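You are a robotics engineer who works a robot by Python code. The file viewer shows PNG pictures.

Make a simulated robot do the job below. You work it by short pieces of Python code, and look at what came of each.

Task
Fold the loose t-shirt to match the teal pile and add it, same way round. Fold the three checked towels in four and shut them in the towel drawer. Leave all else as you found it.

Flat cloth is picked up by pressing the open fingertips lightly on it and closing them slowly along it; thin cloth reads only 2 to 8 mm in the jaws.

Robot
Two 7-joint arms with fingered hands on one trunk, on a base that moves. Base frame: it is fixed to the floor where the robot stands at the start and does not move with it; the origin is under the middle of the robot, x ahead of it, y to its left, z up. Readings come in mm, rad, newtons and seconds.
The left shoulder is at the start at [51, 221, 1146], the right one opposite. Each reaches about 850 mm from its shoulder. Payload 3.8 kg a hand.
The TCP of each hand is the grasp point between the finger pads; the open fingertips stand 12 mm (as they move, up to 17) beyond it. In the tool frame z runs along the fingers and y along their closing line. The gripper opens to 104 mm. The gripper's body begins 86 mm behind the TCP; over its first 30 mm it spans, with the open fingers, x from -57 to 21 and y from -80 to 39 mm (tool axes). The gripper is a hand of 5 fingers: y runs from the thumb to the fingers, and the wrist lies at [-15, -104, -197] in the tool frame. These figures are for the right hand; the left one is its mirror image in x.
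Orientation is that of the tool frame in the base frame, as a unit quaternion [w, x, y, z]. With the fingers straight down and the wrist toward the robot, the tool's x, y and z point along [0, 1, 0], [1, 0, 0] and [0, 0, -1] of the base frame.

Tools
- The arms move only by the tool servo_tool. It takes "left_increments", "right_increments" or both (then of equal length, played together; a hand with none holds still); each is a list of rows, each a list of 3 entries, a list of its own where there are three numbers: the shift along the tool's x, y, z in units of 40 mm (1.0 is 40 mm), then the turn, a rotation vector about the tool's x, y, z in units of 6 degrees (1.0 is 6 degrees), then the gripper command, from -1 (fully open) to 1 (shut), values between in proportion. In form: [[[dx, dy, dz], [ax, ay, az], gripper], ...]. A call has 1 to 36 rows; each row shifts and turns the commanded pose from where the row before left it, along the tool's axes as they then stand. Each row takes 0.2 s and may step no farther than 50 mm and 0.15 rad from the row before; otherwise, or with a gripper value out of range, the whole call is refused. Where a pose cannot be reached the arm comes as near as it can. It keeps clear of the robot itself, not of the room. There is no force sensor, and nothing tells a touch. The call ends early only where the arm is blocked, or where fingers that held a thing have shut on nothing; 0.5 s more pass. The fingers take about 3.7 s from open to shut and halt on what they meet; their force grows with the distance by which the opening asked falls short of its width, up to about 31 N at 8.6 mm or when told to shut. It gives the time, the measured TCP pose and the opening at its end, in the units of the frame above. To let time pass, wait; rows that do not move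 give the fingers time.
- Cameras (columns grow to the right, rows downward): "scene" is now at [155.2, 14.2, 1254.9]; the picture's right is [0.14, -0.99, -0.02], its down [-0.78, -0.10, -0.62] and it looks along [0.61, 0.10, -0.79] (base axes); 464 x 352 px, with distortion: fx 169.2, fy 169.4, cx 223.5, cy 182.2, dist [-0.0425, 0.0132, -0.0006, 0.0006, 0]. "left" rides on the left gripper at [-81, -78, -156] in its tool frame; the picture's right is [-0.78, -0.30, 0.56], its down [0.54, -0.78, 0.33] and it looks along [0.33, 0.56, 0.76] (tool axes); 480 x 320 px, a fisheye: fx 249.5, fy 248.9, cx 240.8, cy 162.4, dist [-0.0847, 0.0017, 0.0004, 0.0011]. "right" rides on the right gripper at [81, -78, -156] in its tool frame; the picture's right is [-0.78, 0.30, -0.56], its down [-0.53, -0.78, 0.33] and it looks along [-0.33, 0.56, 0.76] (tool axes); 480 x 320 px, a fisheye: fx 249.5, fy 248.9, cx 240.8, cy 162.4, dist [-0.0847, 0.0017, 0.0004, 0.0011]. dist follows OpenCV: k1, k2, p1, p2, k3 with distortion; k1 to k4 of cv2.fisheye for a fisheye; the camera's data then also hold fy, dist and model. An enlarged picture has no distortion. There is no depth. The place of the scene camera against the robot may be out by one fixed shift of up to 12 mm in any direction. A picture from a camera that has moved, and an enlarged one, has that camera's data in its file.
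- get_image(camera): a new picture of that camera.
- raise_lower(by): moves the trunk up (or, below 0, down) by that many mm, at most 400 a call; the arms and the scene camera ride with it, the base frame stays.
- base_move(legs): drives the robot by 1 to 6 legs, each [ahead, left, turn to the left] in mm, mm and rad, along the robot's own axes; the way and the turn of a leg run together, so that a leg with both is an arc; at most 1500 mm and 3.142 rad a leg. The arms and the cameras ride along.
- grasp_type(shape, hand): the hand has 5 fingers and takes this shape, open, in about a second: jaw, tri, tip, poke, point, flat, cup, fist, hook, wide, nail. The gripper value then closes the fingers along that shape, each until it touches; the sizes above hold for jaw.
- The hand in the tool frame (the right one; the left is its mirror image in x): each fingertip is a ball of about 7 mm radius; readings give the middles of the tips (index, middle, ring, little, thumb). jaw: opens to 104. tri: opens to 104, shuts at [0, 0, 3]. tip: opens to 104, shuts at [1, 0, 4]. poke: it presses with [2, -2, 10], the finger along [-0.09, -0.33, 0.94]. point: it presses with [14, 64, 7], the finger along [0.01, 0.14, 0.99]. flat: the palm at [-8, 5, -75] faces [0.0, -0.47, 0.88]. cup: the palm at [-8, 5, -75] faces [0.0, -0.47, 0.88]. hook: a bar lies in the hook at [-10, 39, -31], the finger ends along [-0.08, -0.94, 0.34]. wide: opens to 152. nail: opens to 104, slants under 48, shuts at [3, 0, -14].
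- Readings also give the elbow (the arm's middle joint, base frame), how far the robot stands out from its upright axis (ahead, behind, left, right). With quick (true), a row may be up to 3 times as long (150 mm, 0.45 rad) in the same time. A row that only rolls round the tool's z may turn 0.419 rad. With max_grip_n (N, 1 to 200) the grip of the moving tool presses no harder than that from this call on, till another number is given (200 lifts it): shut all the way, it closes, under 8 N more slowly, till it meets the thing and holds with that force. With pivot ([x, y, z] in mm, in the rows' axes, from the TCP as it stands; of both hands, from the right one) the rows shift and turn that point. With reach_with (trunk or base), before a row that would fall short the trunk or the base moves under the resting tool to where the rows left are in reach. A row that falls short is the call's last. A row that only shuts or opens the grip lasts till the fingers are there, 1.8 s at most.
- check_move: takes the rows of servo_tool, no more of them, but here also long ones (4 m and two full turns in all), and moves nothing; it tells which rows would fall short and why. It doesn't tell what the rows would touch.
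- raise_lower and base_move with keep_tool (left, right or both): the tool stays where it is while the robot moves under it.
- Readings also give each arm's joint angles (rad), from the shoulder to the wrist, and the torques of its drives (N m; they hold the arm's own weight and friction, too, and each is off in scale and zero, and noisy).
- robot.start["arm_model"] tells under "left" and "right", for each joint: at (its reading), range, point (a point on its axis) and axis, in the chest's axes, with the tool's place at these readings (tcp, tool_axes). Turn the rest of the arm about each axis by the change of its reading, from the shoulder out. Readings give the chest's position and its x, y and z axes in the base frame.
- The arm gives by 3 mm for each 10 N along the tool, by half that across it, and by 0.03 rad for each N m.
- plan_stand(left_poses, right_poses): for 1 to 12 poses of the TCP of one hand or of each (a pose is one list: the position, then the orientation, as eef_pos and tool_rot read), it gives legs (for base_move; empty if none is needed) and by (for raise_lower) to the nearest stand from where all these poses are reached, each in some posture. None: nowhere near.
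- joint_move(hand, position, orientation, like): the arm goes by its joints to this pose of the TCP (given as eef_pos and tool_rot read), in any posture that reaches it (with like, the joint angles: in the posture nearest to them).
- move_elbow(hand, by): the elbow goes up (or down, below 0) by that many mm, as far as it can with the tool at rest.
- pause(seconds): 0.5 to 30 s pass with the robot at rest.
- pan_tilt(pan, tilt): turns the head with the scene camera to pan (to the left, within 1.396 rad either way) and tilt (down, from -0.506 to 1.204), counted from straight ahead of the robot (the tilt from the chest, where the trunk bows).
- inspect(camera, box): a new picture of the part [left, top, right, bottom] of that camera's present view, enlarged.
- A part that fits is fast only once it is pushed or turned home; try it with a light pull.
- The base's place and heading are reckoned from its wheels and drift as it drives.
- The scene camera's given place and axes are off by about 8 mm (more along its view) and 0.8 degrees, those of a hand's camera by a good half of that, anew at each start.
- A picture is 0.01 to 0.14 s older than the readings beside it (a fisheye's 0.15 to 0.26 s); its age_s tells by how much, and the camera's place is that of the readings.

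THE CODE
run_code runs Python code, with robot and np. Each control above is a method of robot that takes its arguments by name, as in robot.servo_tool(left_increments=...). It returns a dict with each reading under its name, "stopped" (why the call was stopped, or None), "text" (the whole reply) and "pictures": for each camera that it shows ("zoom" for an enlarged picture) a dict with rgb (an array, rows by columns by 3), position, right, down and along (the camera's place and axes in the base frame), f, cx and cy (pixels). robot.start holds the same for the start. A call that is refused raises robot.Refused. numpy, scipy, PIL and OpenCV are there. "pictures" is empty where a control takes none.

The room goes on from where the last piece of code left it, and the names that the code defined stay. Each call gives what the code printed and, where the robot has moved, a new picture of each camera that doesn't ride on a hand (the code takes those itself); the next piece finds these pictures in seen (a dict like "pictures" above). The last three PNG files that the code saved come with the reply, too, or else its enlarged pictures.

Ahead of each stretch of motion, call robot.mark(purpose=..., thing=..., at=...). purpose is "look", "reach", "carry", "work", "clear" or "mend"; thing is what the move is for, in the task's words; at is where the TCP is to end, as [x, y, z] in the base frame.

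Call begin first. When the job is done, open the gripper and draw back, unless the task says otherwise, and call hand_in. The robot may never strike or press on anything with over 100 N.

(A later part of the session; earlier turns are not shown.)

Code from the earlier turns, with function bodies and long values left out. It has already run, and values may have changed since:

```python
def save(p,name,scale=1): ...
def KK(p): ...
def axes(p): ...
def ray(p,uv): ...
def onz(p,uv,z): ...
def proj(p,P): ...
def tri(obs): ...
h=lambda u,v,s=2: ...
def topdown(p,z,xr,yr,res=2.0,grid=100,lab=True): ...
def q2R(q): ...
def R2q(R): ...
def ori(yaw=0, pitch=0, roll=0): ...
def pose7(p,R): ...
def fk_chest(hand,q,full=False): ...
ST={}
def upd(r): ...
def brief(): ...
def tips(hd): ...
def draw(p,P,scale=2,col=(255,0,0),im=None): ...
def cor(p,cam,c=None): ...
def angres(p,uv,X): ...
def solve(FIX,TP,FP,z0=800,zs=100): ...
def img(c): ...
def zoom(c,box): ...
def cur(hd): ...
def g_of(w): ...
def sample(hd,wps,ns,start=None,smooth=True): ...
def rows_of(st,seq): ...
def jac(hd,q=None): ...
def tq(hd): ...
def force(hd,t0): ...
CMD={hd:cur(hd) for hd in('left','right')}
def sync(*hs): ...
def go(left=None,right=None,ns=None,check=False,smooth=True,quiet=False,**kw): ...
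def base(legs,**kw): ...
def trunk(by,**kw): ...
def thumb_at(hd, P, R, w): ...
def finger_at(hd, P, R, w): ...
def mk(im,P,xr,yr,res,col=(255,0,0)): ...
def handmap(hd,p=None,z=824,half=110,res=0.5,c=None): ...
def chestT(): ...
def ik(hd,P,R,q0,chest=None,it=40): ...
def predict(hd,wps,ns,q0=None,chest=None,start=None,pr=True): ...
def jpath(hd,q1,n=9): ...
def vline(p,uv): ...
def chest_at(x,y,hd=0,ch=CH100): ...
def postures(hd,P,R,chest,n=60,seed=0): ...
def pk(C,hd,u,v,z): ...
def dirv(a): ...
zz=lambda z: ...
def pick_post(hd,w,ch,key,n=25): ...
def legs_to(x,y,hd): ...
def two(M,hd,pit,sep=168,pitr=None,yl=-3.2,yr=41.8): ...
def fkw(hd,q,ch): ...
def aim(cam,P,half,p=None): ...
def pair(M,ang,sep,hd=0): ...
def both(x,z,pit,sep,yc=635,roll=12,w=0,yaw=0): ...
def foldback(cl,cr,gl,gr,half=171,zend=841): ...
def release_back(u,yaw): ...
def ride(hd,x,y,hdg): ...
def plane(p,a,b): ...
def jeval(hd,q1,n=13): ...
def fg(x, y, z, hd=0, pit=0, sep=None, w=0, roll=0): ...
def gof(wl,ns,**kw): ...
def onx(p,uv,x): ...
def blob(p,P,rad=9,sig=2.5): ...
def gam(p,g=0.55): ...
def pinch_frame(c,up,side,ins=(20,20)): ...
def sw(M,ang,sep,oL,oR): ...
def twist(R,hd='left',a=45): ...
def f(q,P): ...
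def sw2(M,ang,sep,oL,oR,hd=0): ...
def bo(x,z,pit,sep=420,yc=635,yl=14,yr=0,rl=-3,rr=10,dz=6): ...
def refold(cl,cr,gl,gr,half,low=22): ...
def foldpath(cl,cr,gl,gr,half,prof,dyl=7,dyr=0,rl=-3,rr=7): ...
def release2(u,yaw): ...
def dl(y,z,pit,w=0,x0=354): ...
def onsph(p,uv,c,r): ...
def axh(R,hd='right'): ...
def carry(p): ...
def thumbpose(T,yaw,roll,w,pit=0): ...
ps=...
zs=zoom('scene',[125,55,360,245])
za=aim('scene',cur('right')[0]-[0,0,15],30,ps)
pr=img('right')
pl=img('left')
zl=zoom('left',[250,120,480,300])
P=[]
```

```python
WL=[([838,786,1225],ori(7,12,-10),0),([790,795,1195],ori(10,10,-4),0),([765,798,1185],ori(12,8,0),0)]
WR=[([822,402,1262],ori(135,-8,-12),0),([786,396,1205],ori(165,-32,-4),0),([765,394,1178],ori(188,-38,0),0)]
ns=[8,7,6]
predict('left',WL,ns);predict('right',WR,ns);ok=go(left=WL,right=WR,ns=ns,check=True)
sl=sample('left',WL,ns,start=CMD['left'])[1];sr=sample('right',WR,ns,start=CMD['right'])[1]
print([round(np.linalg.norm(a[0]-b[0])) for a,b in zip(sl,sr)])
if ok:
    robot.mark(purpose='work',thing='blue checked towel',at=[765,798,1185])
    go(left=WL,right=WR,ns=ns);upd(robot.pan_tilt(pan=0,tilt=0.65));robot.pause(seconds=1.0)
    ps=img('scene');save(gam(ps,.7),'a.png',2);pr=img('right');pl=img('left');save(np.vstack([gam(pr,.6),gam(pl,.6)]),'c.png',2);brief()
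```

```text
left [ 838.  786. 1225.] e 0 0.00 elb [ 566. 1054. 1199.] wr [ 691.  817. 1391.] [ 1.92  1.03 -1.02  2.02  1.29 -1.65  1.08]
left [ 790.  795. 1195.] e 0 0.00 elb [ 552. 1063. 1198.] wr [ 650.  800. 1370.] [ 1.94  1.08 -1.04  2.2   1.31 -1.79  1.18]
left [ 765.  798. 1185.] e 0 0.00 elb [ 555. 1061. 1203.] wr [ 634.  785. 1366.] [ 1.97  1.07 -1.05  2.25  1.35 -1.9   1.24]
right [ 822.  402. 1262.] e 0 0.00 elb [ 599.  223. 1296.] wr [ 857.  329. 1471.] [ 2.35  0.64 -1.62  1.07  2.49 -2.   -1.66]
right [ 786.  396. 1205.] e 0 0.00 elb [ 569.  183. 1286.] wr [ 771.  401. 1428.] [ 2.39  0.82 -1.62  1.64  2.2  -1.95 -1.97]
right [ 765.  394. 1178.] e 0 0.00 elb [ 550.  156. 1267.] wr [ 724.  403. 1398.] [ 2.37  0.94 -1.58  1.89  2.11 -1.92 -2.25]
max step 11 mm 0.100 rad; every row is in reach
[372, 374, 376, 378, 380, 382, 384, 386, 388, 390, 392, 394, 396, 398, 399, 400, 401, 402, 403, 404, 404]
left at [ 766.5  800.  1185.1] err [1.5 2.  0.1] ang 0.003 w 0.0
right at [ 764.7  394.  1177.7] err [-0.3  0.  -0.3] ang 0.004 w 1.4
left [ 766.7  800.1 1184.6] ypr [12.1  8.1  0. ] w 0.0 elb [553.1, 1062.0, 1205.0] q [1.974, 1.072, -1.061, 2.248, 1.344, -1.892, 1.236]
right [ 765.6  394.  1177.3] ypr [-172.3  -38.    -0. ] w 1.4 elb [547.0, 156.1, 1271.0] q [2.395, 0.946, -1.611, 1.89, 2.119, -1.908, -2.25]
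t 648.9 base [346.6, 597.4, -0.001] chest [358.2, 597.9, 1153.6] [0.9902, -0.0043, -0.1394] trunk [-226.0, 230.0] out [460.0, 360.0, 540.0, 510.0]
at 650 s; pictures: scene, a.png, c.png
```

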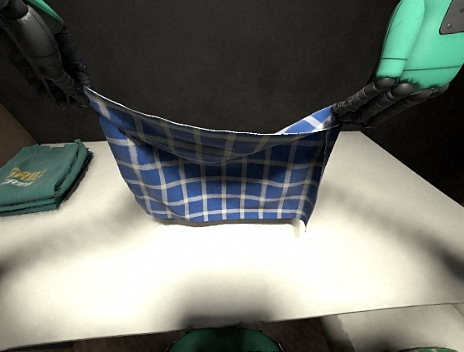

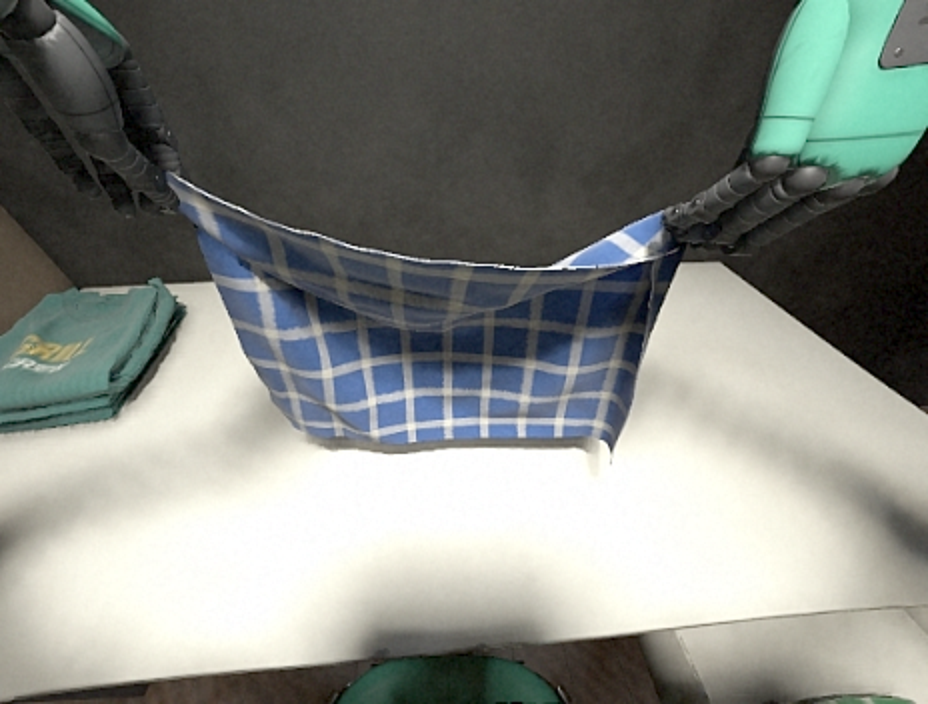

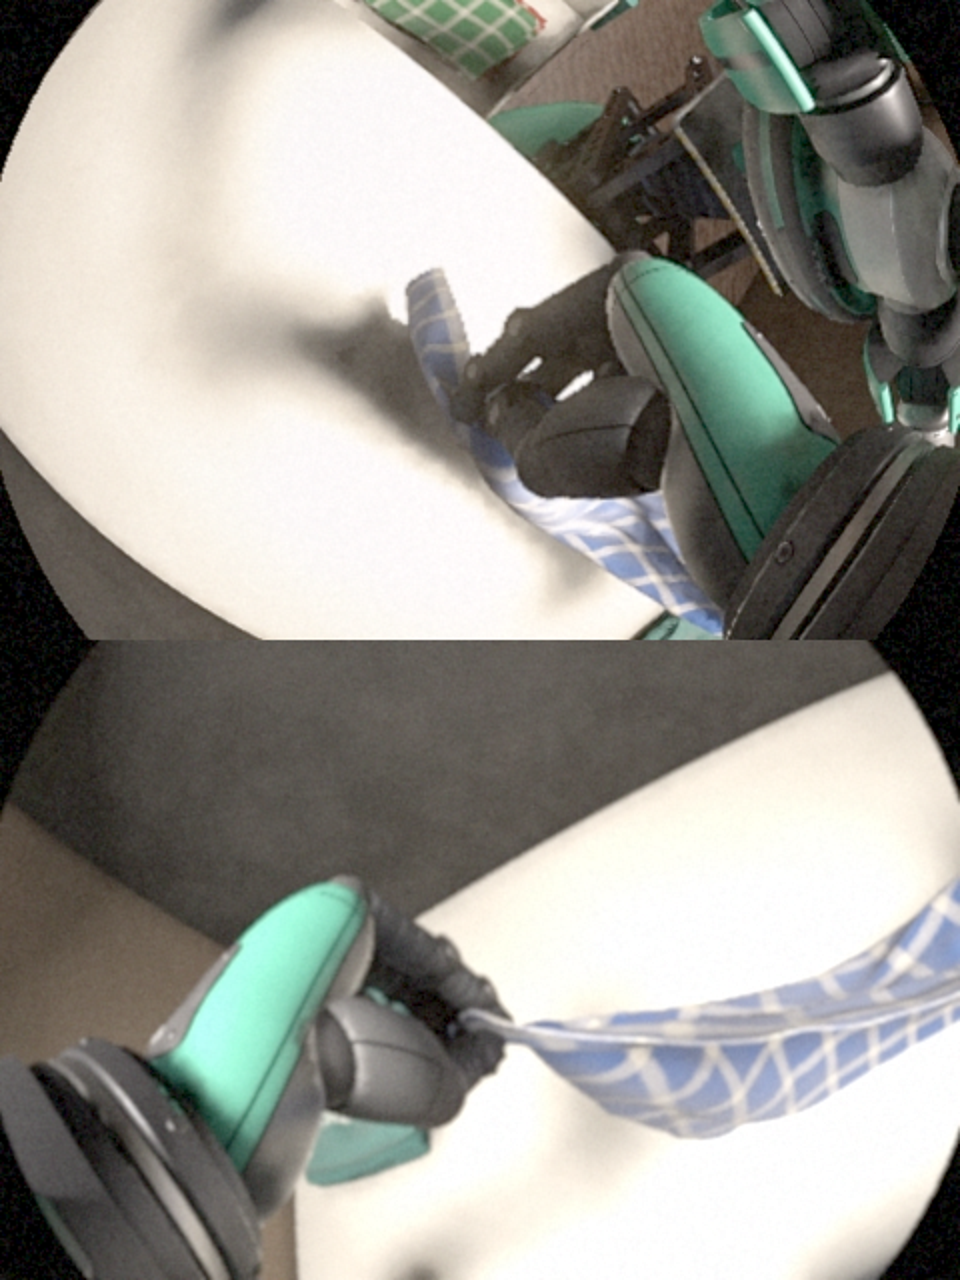

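```python
for o in((195,-40,-30),(200,-45,-30),(210,-45,-25),(215,-40,-35)):
    WR=[([768,390,1160],ori(*o),0),([775,390,1122],ori(*o),0),([860,390,1046],ori(*o),0),([985,390,975],ori(*o),0),([770,390,848],ori(*o),0)]
    R=ori(*o);print(o,'z',R[:,2].round(2),'y',R[:,1].round(2),'x',R[:,0].round(2))
    ns=[8,3,4,5,8];predict('right',WR,ns);go(right=WR,ns=ns,check=True)
zs=zoom('scene',[270,80,380,245]);save(gam(zs,.6),'a.png',2)
```

```text
(195, -40, -30) z [ 0.41  0.63 -0.66] y [-0.74 -0.2  -0.64] x [ 0.53 -0.75 -0.38]
right [ 768.  390. 1160.] e 0 0.00 elb [ 520.  120. 1219.] wr [ 757.  298. 1364.] [ 2.22  1.16 -1.54  1.83  2.3  -1.8  -2.87]
right [ 775.  390. 1122.] e 0 0.00 elb [ 517.  115. 1207.] wr [ 764.  298. 1326.] [ 2.16  1.19 -1.57  1.88  2.24 -1.72 -2.91]
right [ 860.  390. 1046.] e 0 0.00 elb [ 581.  150. 1128.] wr [ 849.  298. 1250.] [ 1.52  0.97 -1.02  1.63  1.88 -1.81 -3.  ]
right [985. 390. 975.] e 71 0.35 elb [ 613.  205. 1049.] wr [ 925.  250. 1144.] [ 1.18  0.68 -0.63  1.21  1.45 -1.87 -3.  ]
right [770. 390. 848.] e 7 0.03 elb [ 488.  117. 1046.] wr [ 755.  309. 1056.] [ 0.71  1.15 -0.72  2.04  1.57 -1.48 -3.  ]
max step 57 mm 0.076 rad; right hand would fall short: row 16, 17, 18, 19, 20, 21, 22, 23, 24, 25, 26, 27, 28 (row 16: joint 6, 7 at its end (1 is at the shoulder); short by 8.0 mm and 0.0 rad; another posture of the arm reaches the last pose; with reach_with the robot looks for a place from which the rows are in reach)
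(200, -45, -30) z [ 0.4   0.68 -0.61] y [-0.66 -0.24 -0.71] x [ 0.63 -0.69 -0.35]
right [ 768.  390. 1160.] e 0 0.00 elb [ 512.  115. 1214.] wr [ 748.  292. 1360.] [ 2.21  1.2  -1.52  1.86  2.28 -1.76 -2.99]
right [ 775.  390. 1122.] e 0 0.00 elb [ 514.  111. 1189.] wr [ 755.  292. 1322.] [ 2.    1.23 -1.39  1.91  2.19 -1.73 -3.  ]
right [ 860.  390. 1046.] e 10 0.04 elb [ 592.  176. 1062.] wr [ 832.  301. 1250.] [ 1.18  0.8  -0.53  1.71  1.64 -2.01 -3.  ]
right [985. 390. 975.] e 100 0.48 elb [ 581.  163. 1068.] wr [ 899.  226. 1127.] [ 1.21  0.89 -0.85  1.33  1.67 -1.68 -3.  ]
right [770. 390. 848.] e 13 0.11 elb [ 487.  103. 1092.] wr [ 736.  316. 1057.] [ 1.04  1.29 -1.13  2.12  1.61 -1.27 -3.  ]
max step 57 mm 0.086 rad; right hand would fall short: row 15, 16, 17, 18, 19, 20, 21, 22, 23, 24, 25, 26, 27, 28 (row 15: joint 6, 7 at its end (1 is at the shoulder); short by 22.0 mm and 0.0 rad; another posture of the arm reaches the last pose; with reach_with the robot looks for a place from which the rows are in reach)
(210, -45, -25) z [ 0.34  0.69 -0.64] y [-0.61 -0.35 -0.71] x [ 0.71 -0.64 -0.3 ]
right [ 768.  390. 1160.] e 0 0.00 elb [ 544.  125. 1182.] wr [ 753.  301. 1365.] [ 1.84  1.12 -1.08  1.84  2.15 -1.94 -3.  ]
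right [ 775.  390. 1122.] e 0 0.00 elb [ 549.  126. 1144.] wr [ 760.  301. 1327.] [ 1.56  1.1  -0.85  1.89  2.03 -1.95 -3.  ]
right [ 860.  390. 1046.] e 25 0.09 elb [ 595.  173. 1076.] wr [ 823.  324. 1259.] [ 1.25  0.83 -0.63  1.75  1.65 -2.01 -3.  ]
right [985. 390. 975.] e 113 0.57 elb [ 575.  155. 1075.] wr [ 891.  228. 1130.] [ 1.22  0.93 -0.9   1.38  1.68 -1.68 -3.  ]
right [770. 390. 848.] e 21 0.14 elb [ 502.  107. 1101.] wr [ 733.  339. 1061.] [ 1.23  1.26 -1.32  2.15  1.54 -1.3  -3.  ]
max step 57 mm 0.095 rad; right hand would fall short: row 13, 14, 15, 16, 17, 18, 19, 20, 21, 22, 23, 24, 25, 26, 27, 28 (row 13: joint 6, 7 at its end (1 is at the shoulder); short by 18.0 mm and 0.0 rad; another posture of the arm reaches the last pose; with reach_with the robot looks for a place from which the rows are in reach)
(215, -40, -35) z [ 0.1   0.77 -0.63] y [-0.63 -0.44 -0.64] x [ 0.77 -0.46 -0.44]
right [ 768.  390. 1160.] e 26 0.09 elb [ 566.  138. 1169.] wr [ 777.  308. 1356.] [ 1.73  1.03 -0.98  1.78  2.25 -2.01 -3.  ]
right [ 775.  390. 1122.] e 27 0.10 elb [ 569.  139. 1139.] wr [ 783.  311. 1321.] [ 1.55  1.02 -0.85  1.82  2.15 -2.01 -3.  ]
right [ 860.  390. 1046.] e 55 0.21 elb [ 601.  174. 1093.] wr [ 838.  332. 1258.] [ 1.35  0.83 -0.76  1.69  1.85 -2.01 -3.  ]
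right [985. 390. 975.] e 107 0.38 elb [ 637.  228. 1068.] wr [ 902.  360. 1212.] [ 1.3   0.6  -0.73  1.42  1.53 -2.01 -3.  ]
right [770. 390. 848.] e 45 0.33 elb [516. 168. 980.] wr [ 782.  328. 1089.] [ 0.63  0.84 -0.43  1.97  1.52 -2.01 -3.  ]
max step 57 mm 0.122 rad; right hand would fall short: row 7, 8, 9, 10, 11, 12, 13, 14, 15, 16, 17, 18, 19, 20, 21, 22, 23, 24, 25, 26, 27, 28 (row 7: joint 6, 7 at its end (1 is at the shoulder); short by 2.0 mm and 0.07 rad; another posture of the arm reaches the last pose; with reach_with the robot looks for a place from which the rows are in reach)
at 650 s; pictures: scene, a.png
```

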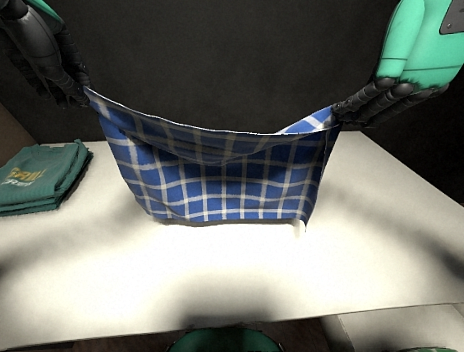

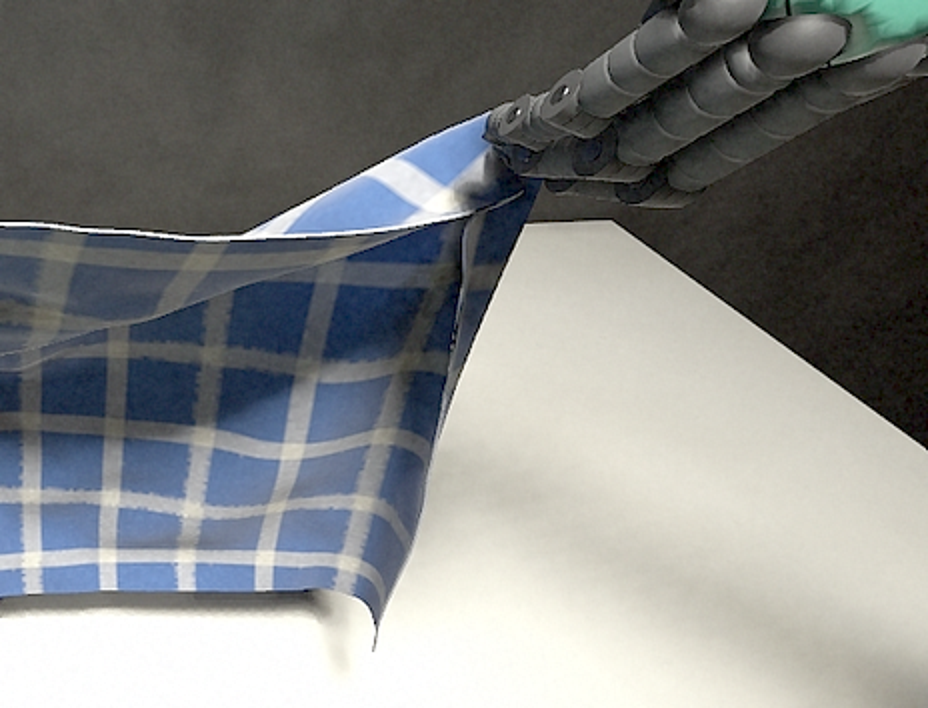

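```python
WL=[([760,801,1180],ori(12,8,0),0)]
WR=[([760,391,1176],ori(196,-34,-26),0)]
predict('right',WR,[7]);ok=go(left=WL,right=WR,ns=[7],check=True)
if ok:
    go(left=WL,right=WR,ns=[7]);robot.pause(seconds=1.0)
    ps=img('scene');save(gam(ps,.7),'a.png',2);zs=zoom('scene',[270,80,380,245]);save(gam(zs,.6),'b.png',2);pr=img('right');pl=img('left');save(np.vstack([gam(pr,.6),gam(pl,.6)]),'c.png',2);brief();print(ST['left_fingertips'],ST['right_fingertips'])
```

```text
right [ 760.  391. 1176.] e 0 0.00 elb [ 536.  134. 1235.] wr [ 764.  316. 1387.] [ 2.26  1.07 -1.54  1.75  2.34 -1.91 -2.77]
max step 1 mm 0.079 rad; every row is in reach
left at [ 762.1  803.1 1179.9] err [ 2.1  2.1 -0.1] ang 0.003 w 0.0
right at [ 760.5  391.4 1175.2] err [ 0.5  0.4 -0.8] ang 0.005 w 1.4
left [ 762.1  803.1 1179.9] ypr [12.1  8.1  0. ] w 0.0 elb [547.0, 1066.0, 1201.1] q [1.965, 1.096, -1.052, 2.274, 1.351, -1.888, 1.239]
right [ 760.5  391.4 1175.2] ypr [-164.3  -34.   -26.1] w 1.4 elb [535.9, 134.0, 1235.1] q [2.262, 1.073, -1.541, 1.756, 2.337, -1.904, -2.766]
t 652.0 base [346.6, 597.4, -0.001] chest [358.4, 597.9, 1153.1] [0.9901, -0.0043, -0.14] trunk [-226.0, 230.0] out [480.0, 360.0, 540.0, 530.0]
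[[-6.2, 11.8, 6.5], [9.7, 0.6, 1.3], [28.2, 0.8, 0.7], [41.4, 2.2, -12.3], [-1.5, 3.2, -0.8]] [[8.9, 4.8, 2.9], [-11.9, 6.8, 1.8], [-27.4, 2.7, -0.3], [-41.4, 5.0, -12.3], [0.9, 11.0, -5.1]]
at 653 s; pictures: scene, a.png, b.png, c.png
```

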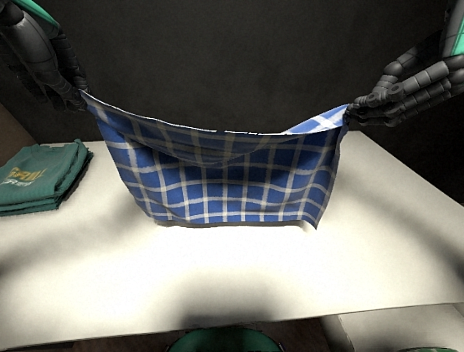

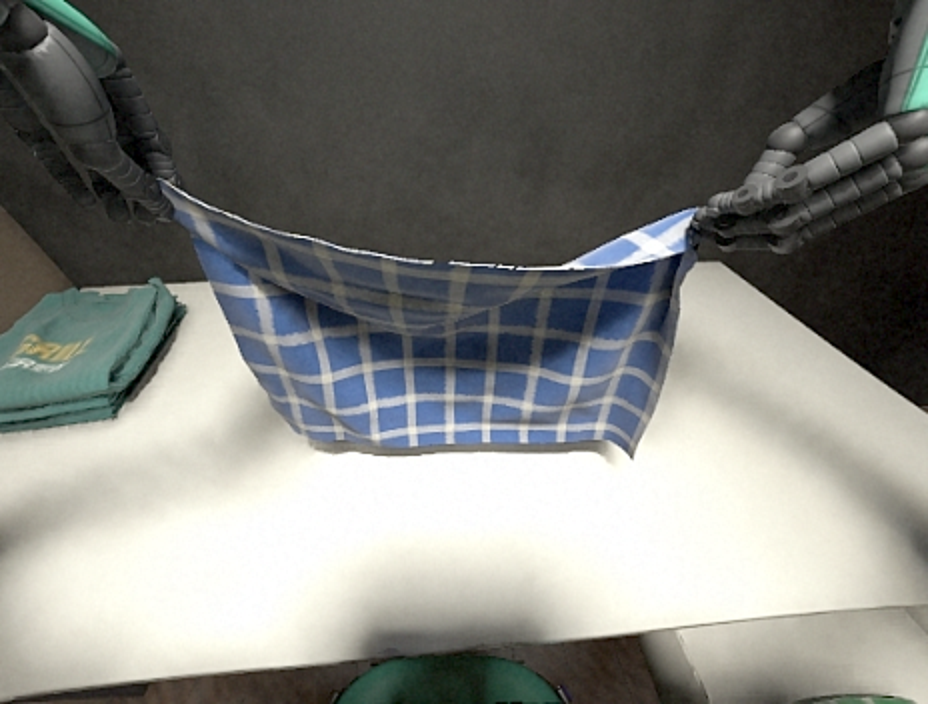

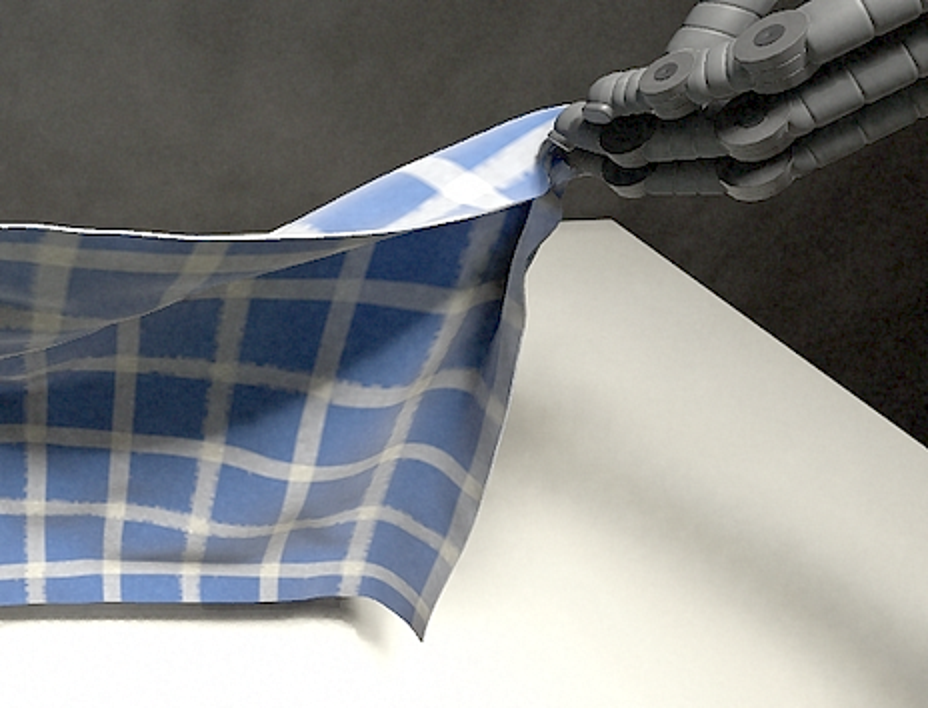

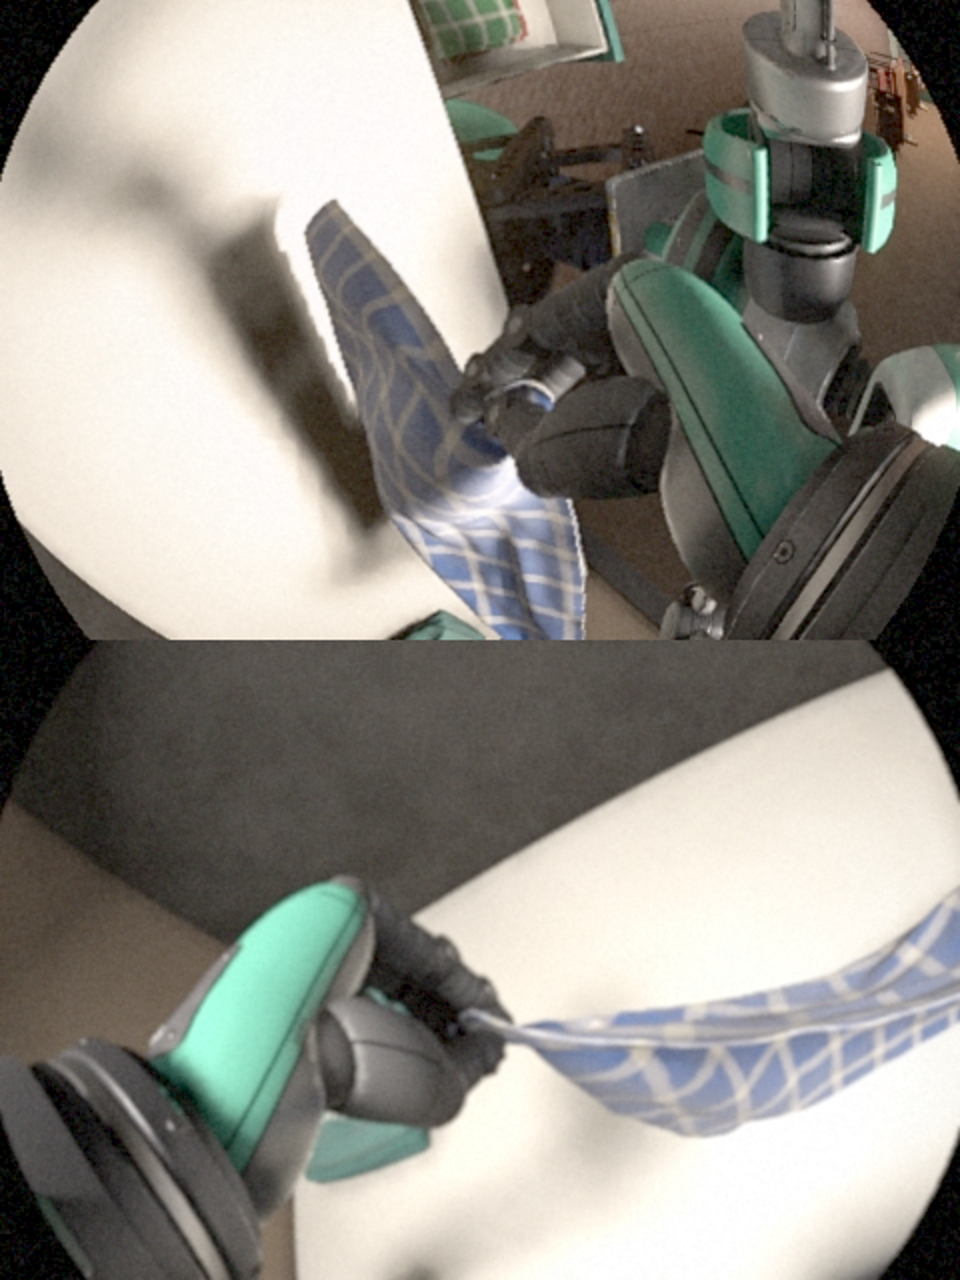

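```python
zs=zoom('scene',[75,85,235,240]);save(gam(zs,.6),'a.png',2)
zr=zoom('right',[140,90,300,320]);save(gam(zr,.6),'b.png',2)
zl=zoom('left',[240,160,400,280]);save(gam(zl,.7),'c.png',2)
```

```text
at 653 s; pictures: a.png, b.png, c.png
```

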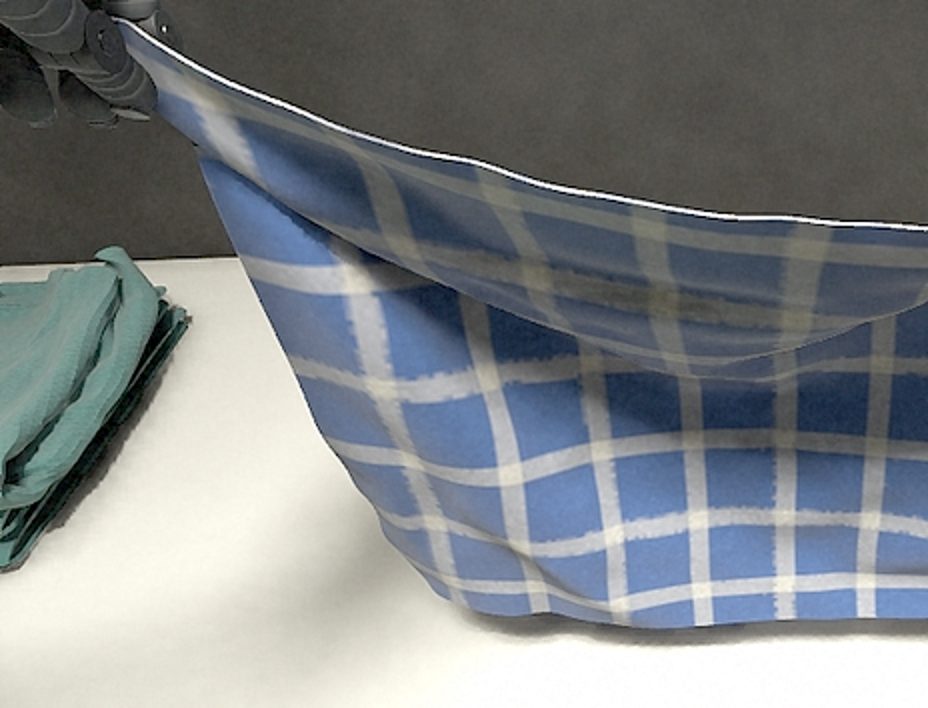

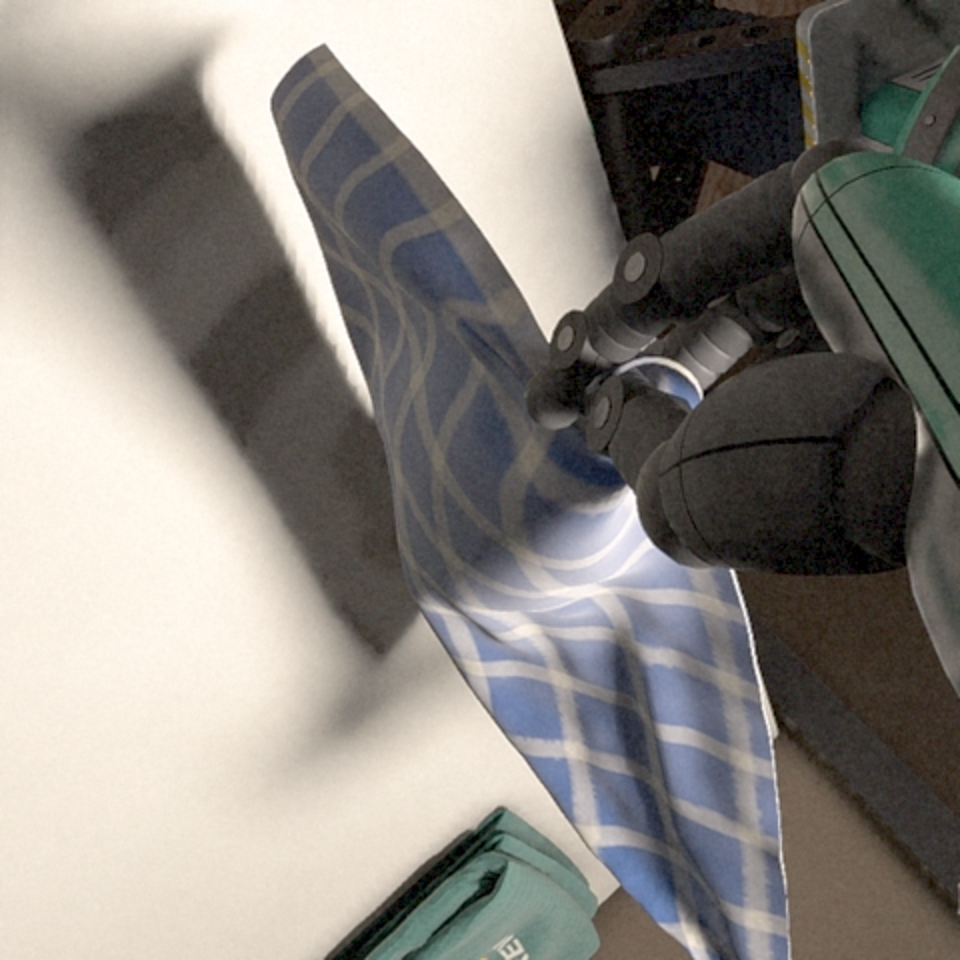

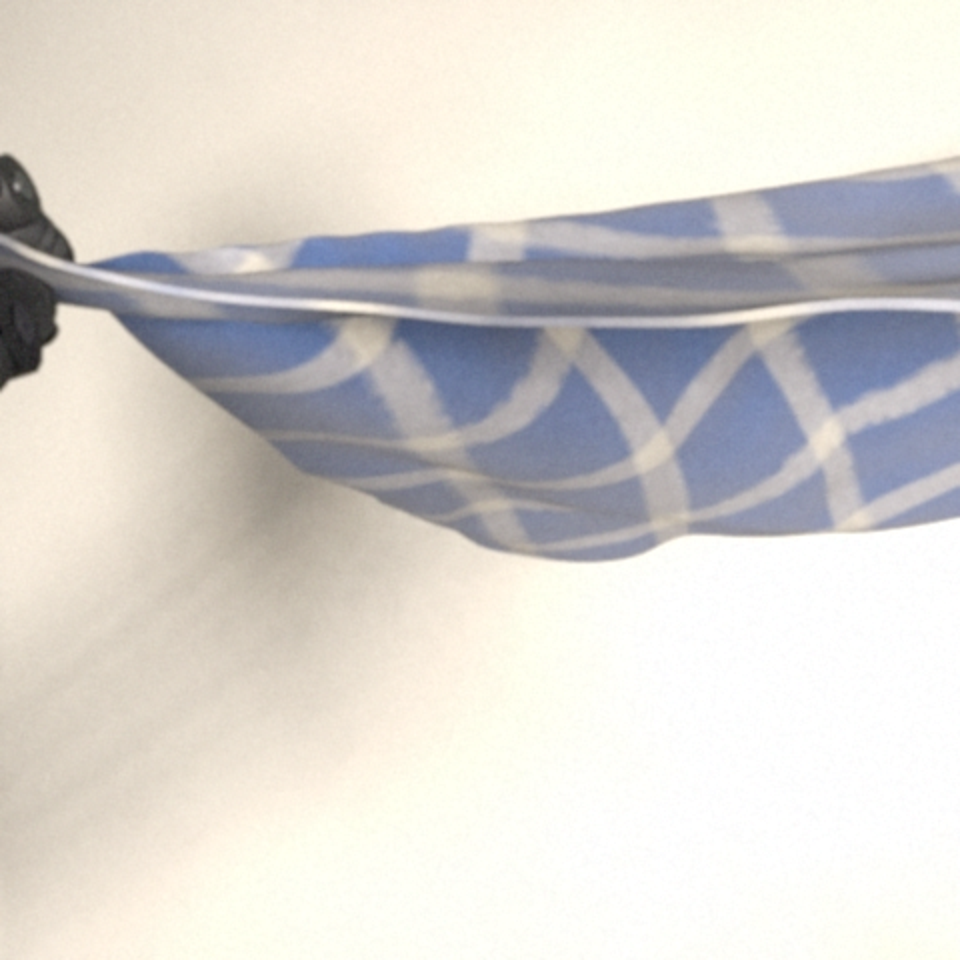

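```python
def epi(pa,ua,pb,curve):
    c=np.array(curve,float);t=np.linspace(0,len(c)-1,200);c=np.c_[np.interp(t,range(len(c)),c[:,0]),np.interp(t,range(len(c)),c[:,1])]
    r=[tri([(pa,h(*ua)),(pb,h(*u))]) for u in c];i=int(np.argmin([x[1][0] for x in r]));return r[i][0],r[i][1][0],c[i].round()
pl_edge=[(470,378),(540,393),(620,399),(700,399),(780,394),(860,381),(920,368),(958,360)]
E=[]
for u in((200,203),(250,225),(310,241),(370,256),(440,263),(520,268),(590,268),(650,259)):
    X,e,c=epi(ps,u,pl,pl_edge);E.append(X);print(u,X.round(),e,c)
E=np.array([cur('left')[0]]+E+[cur('right')[0]]);print(np.linalg.norm(np.diff(E,axis=0),axis=1).sum())
print('C2',tri([(ps,h(633,460)),(zr,h(325,46))]))
for a,b in(((540,612),(672,537)),((622,625),(850,531)),((465,605),(525,556))): print(tri([(zs,h(*a)),(zl,h(*b))]))
```

```text
(200, 203) [ 750.  763. 1193.] 0.1 [567. 395.]
(250, 225) [ 741.  729. 1181.] 0.1 [679. 399.]
(310, 241) [ 729.  687. 1175.] 0.0 [812. 389.]
(370, 256) [ 721.  646. 1167.] 0.0 [912. 370.]
(440, 263) [ 721.  608. 1155.] 10.3 [958. 360.]
(520, 268) [ 725.  573. 1140.] 34.0 [958. 360.]
(590, 268) [ 712.  555. 1148.] 55.5 [958. 360.]
(650, 259) [ 690.  556. 1172.] 70.7 [958. 360.]
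480.5957373602208
C2 (array([721.927, 360.78 , 892.904]), [4.2, 4.2])
(array([766.748, 739.829, 875.046]), [1.1, 1.1])
(array([760.437, 689.855, 868.781]), [1.3, 1.3])
(array([769.065, 786.552, 879.416]), [2.6, 2.6])
at 653 s; pictures: none, as the robot has not moved
```

```python
yc=597;sep=420
def B(x,z,pl_,oR,dx=-6,dz=-10,sep=420): return ([x,yc+sep/2-1,z],ori(13,pl_,-2),0),([x+dx,yc-sep/2,z+dz],ori(*oR),0)
W=[B(748,1160,8,(198,-34,-26),0),B(765,1116,8,(198,-35,-25),0),B(850,1044,6,(194,-38,-20),-3),B(942,980,5,(186,-42,-14)),B(992,968,5,(182,-44,-10))]
ns=[4,4,5,5,4]
predict('left',[w[0] for w in W],ns);predict('right',[w[1] for w in W],ns);ok=gof(W,ns,check=True)
if ok:
    robot.mark(purpose='work',thing='blue checked towel',at=[992,806,968])
    gof(W,ns)
    ps=img('scene');save(topdown(ps,823,(620,1100),(280,920),0.8,50),'a.png');zs=zoom('scene',[120,110,340,275]);save(gam(zs,.8),'b.png',2);pr=img('right');pl=img('left');save(np.vstack([gam(pr,.7),gam(pl,.7)]),'c.png',2);print(ST['left_fingertips'],ST['right_fingertips'])
```

```text
left [ 748.  806. 1160.] e 0 0.00 elb [ 529. 1078. 1191.] wr [ 616.  798. 1340.] [ 1.93  1.18 -1.04  2.37  1.37 -1.84  1.29]
left [ 765.  806. 1116.] e 0 0.00 elb [ 522. 1084. 1176.] wr [ 633.  798. 1296.] [ 1.83  1.22 -1.11  2.41  1.25 -1.74  1.31]
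left [ 850.  806. 1044.] e 0 0.00 elb [ 552. 1069. 1151.] wr [ 724.  799. 1229.] [ 1.68  1.12 -1.27  2.2   1.01 -1.54  1.26]
left [942. 806. 980.] e 0 0.00 elb [ 594. 1037. 1129.] wr [ 819.  800. 1167.] [ 1.58  0.94 -1.36  1.85  0.87 -1.35  1.17]
left [992. 806. 968.] e 0 0.00 elb [ 618. 1012. 1124.] wr [ 869.  800. 1155.] [ 1.58  0.82 -1.38  1.62  0.86 -1.27  1.1 ]
right [ 748.  387. 1150.] e 0 0.00 elb [ 524.  123. 1222.] wr [ 755.  312. 1361.] [ 2.23  1.14 -1.55  1.85  2.32 -1.88 -2.81]
right [ 765.  387. 1106.] e 0 0.00 elb [ 524.  119. 1209.] wr [ 767.  314. 1317.] [ 2.16  1.16 -1.6   1.89  2.22 -1.78 -2.86]
right [ 847.  387. 1034.] e 0 0.00 elb [ 560.  138. 1200.] wr [ 826.  327. 1248.] [ 2.04  1.04 -1.69  1.75  2.02 -1.59 -2.88]
right [936. 387. 970.] e 0 0.00 elb [ 607.  176. 1189.] wr [ 887.  348. 1185.] [ 1.93  0.85 -1.77  1.51  1.85 -1.38 -2.77]
right [986. 387. 958.] e 0 0.00 elb [ 635.  210. 1187.] wr [ 925.  365. 1172.] [ 1.9   0.7  -1.8   1.31  1.8  -1.34 -2.72]
max step 25 mm 0.047 rad; every row is in reach
left at [994.4 807.6 967.6] err [ 2.4  1.6 -0.4] ang 0.004 w 0.0
right at [986.  387.2 957.4] err [ 0.   0.2 -0.6] ang 0.003 w 1.4
[[-6.2, 11.8, 6.5], [9.7, 0.6, 1.3], [28.2, 0.8, 0.7], [41.4, 2.2, -12.3], [-1.5, 3.2, -0.8]] [[8.9, 4.8, 2.9], [-11.9, 6.8, 1.8], [-27.4, 2.7, -0.3], [-41.4, 5.0, -12.3], [0.9, 11.0, -5.1]]
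at 658 s; pictures: scene, a.png, b.png, c.png
```

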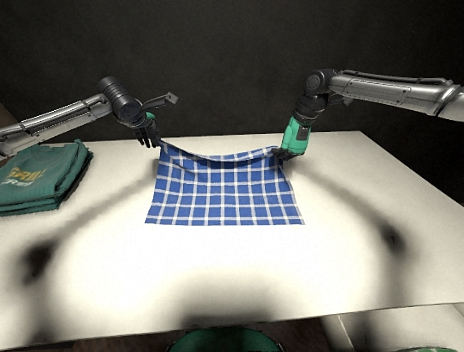

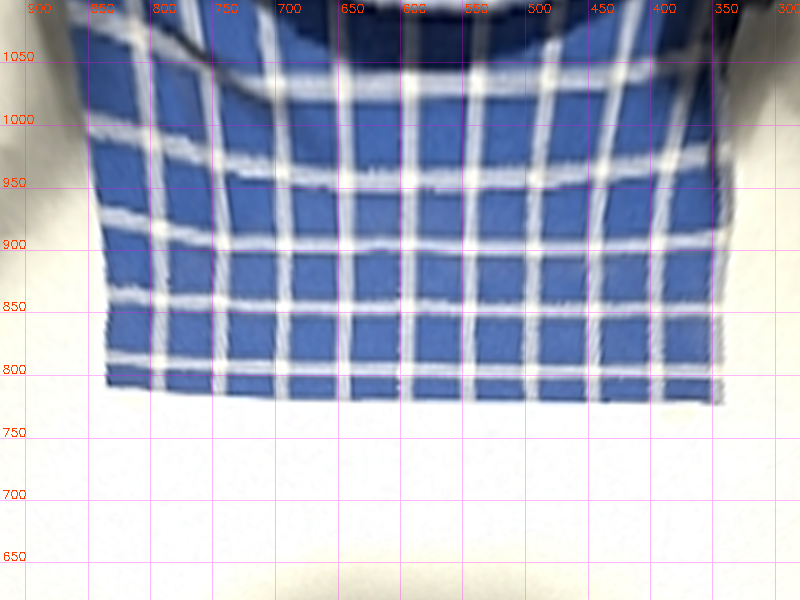

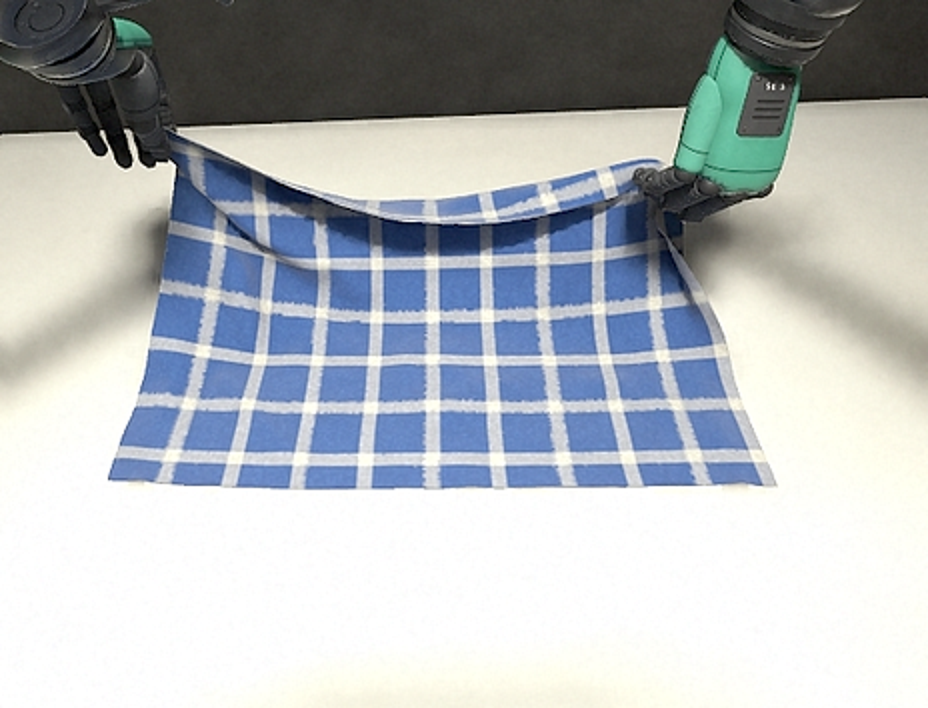

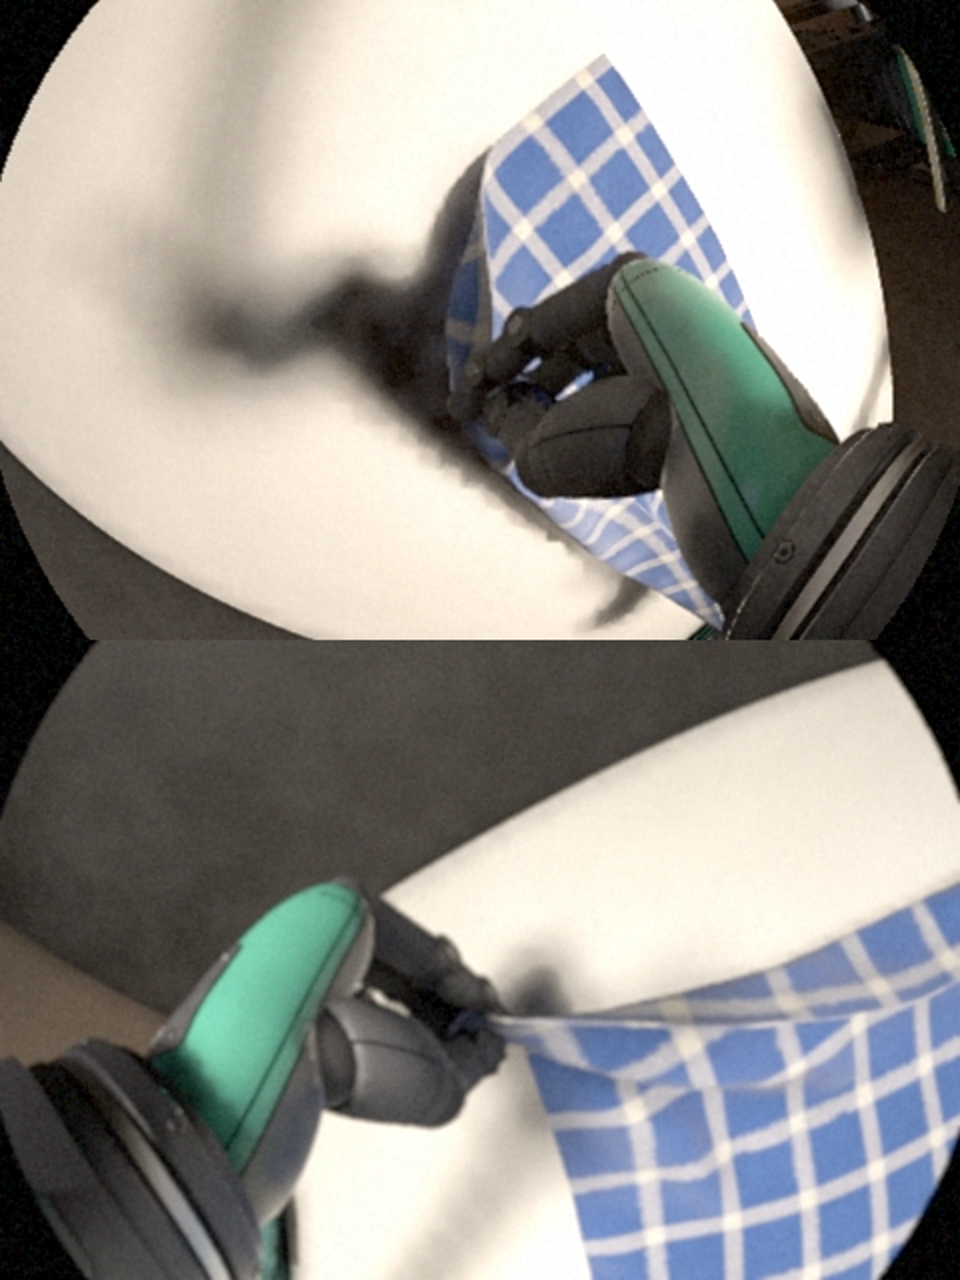

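```python
cl=(790,836);cr=(777,340)
L_,R_,u,yaw=foldpath(cl,cr,(27,33),(46,50),168,[(0.16,0.92,10),(-0.25,0.77,18),(-0.60,0.50,25),(-0.88,0.20,29)])
oR=[(182,-42,-12),(184,-38,-14),(186,-34,-15),(188,-30,-16)]
R_=[(p+[0,0,3],ori(*o),0) for (p,_,_),o in zip(R_,oR)]
print(yaw,[w[0].round() for w in L_],[w[0].round() for w in R_])
ns=[3,4,4,5]
predict('left',L_,ns);predict('right',R_,ns);ok=go(left=L_,right=R_,ns=ns,check=True)
if ok:
    robot.mark(purpose='work',thing='blue checked towel',at=[823,808,841])
    go(left=L_,right=R_,ns=ns)
    ps=img('scene');zs=zoom('scene',[125,130,335,270]);save(topdown(zs,826,(700,1050),(300,880),0.6,50),'a.png');save(gam(zs,.8),'b.png',2);pr=img('right');pl=img('left');save(np.vstack([gam(pr,.7),gam(pl,.7)]),'c.png',2);print(ST['left_fingertips'],ST['right_fingertips'])
```

```text
-1.5013601764306244 [array([979., 804., 946.]), array([923., 805., 926.]), array([876., 807., 890.]), array([838., 808., 849.])] [array([965., 381., 934.]), array([917., 382., 916.]), array([875., 383., 884.]), array([842., 384., 849.])]
left [979. 804. 946.] e 0 0.00 elb [ 594. 1035. 1115.] wr [ 840.  816. 1121.] [ 1.52  0.93 -1.41  1.76  0.79 -1.09  1.09]
left [923. 805. 926.] e 0 0.00 elb [ 550. 1067. 1106.] wr [ 762.  815. 1080.] [ 1.41  1.11 -1.44  2.07  0.48 -1.08  1.34]
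left [876. 807. 890.] e 0 0.00 elb [ 517. 1082. 1093.] wr [ 697.  815. 1023.] [ 1.26  1.21 -1.51  2.25  0.1  -1.08  1.58]
left [838. 808. 849.] e 0 0.00 elb [ 499. 1086. 1080.] wr [650. 815. 970.] [ 1.12  1.25 -1.6   2.3  -0.22 -1.12  1.76]
right [965. 381. 934.] e 0 0.00 elb [ 625.  195. 1179.] wr [ 912.  353. 1149.] [ 1.88  0.76 -1.82  1.38  1.82 -1.31 -2.74]
right [917. 382. 916.] e 0 0.00 elb [ 605.  172. 1174.] wr [ 881.  347. 1134.] [ 1.87  0.87 -1.83  1.55  1.84 -1.33 -2.74]
right [875. 383. 884.] e 0 0.00 elb [ 592.  158. 1164.] wr [ 857.  345. 1104.] [ 1.84  0.93 -1.86  1.66  1.85 -1.32 -2.74]
right [842. 384. 849.] e 0 0.00 elb [ 587.  153. 1153.] wr [ 841.  344. 1069.] [ 1.78  0.96 -1.89  1.71  1.85 -1.31 -2.77]
max step 17 mm 0.053 rad; every row is in reach
left at [840.2 810.1 848.4] err [ 1.7  2.4 -0.6] ang 0.003 w 0.0
right at [842.5 384.2 848. ] err [ 0.2 -0.1 -0.6] ang 0.007 w 1.4
[[-5.6, 11.6, 4.7], [9.6, -0.6, 1.2], [28.2, 0.8, 0.7], [41.4, 2.2, -12.3], [-0.8, 1.9, -0.8]] [[8.9, 4.8, 2.9], [-11.9, 6.8, 1.8], [-27.4, 2.7, -0.3], [-41.4, 5.0, -12.3], [0.9, 11.0, -5.1]]
at 662 s; pictures: scene, a.png, b.png, c.png
```

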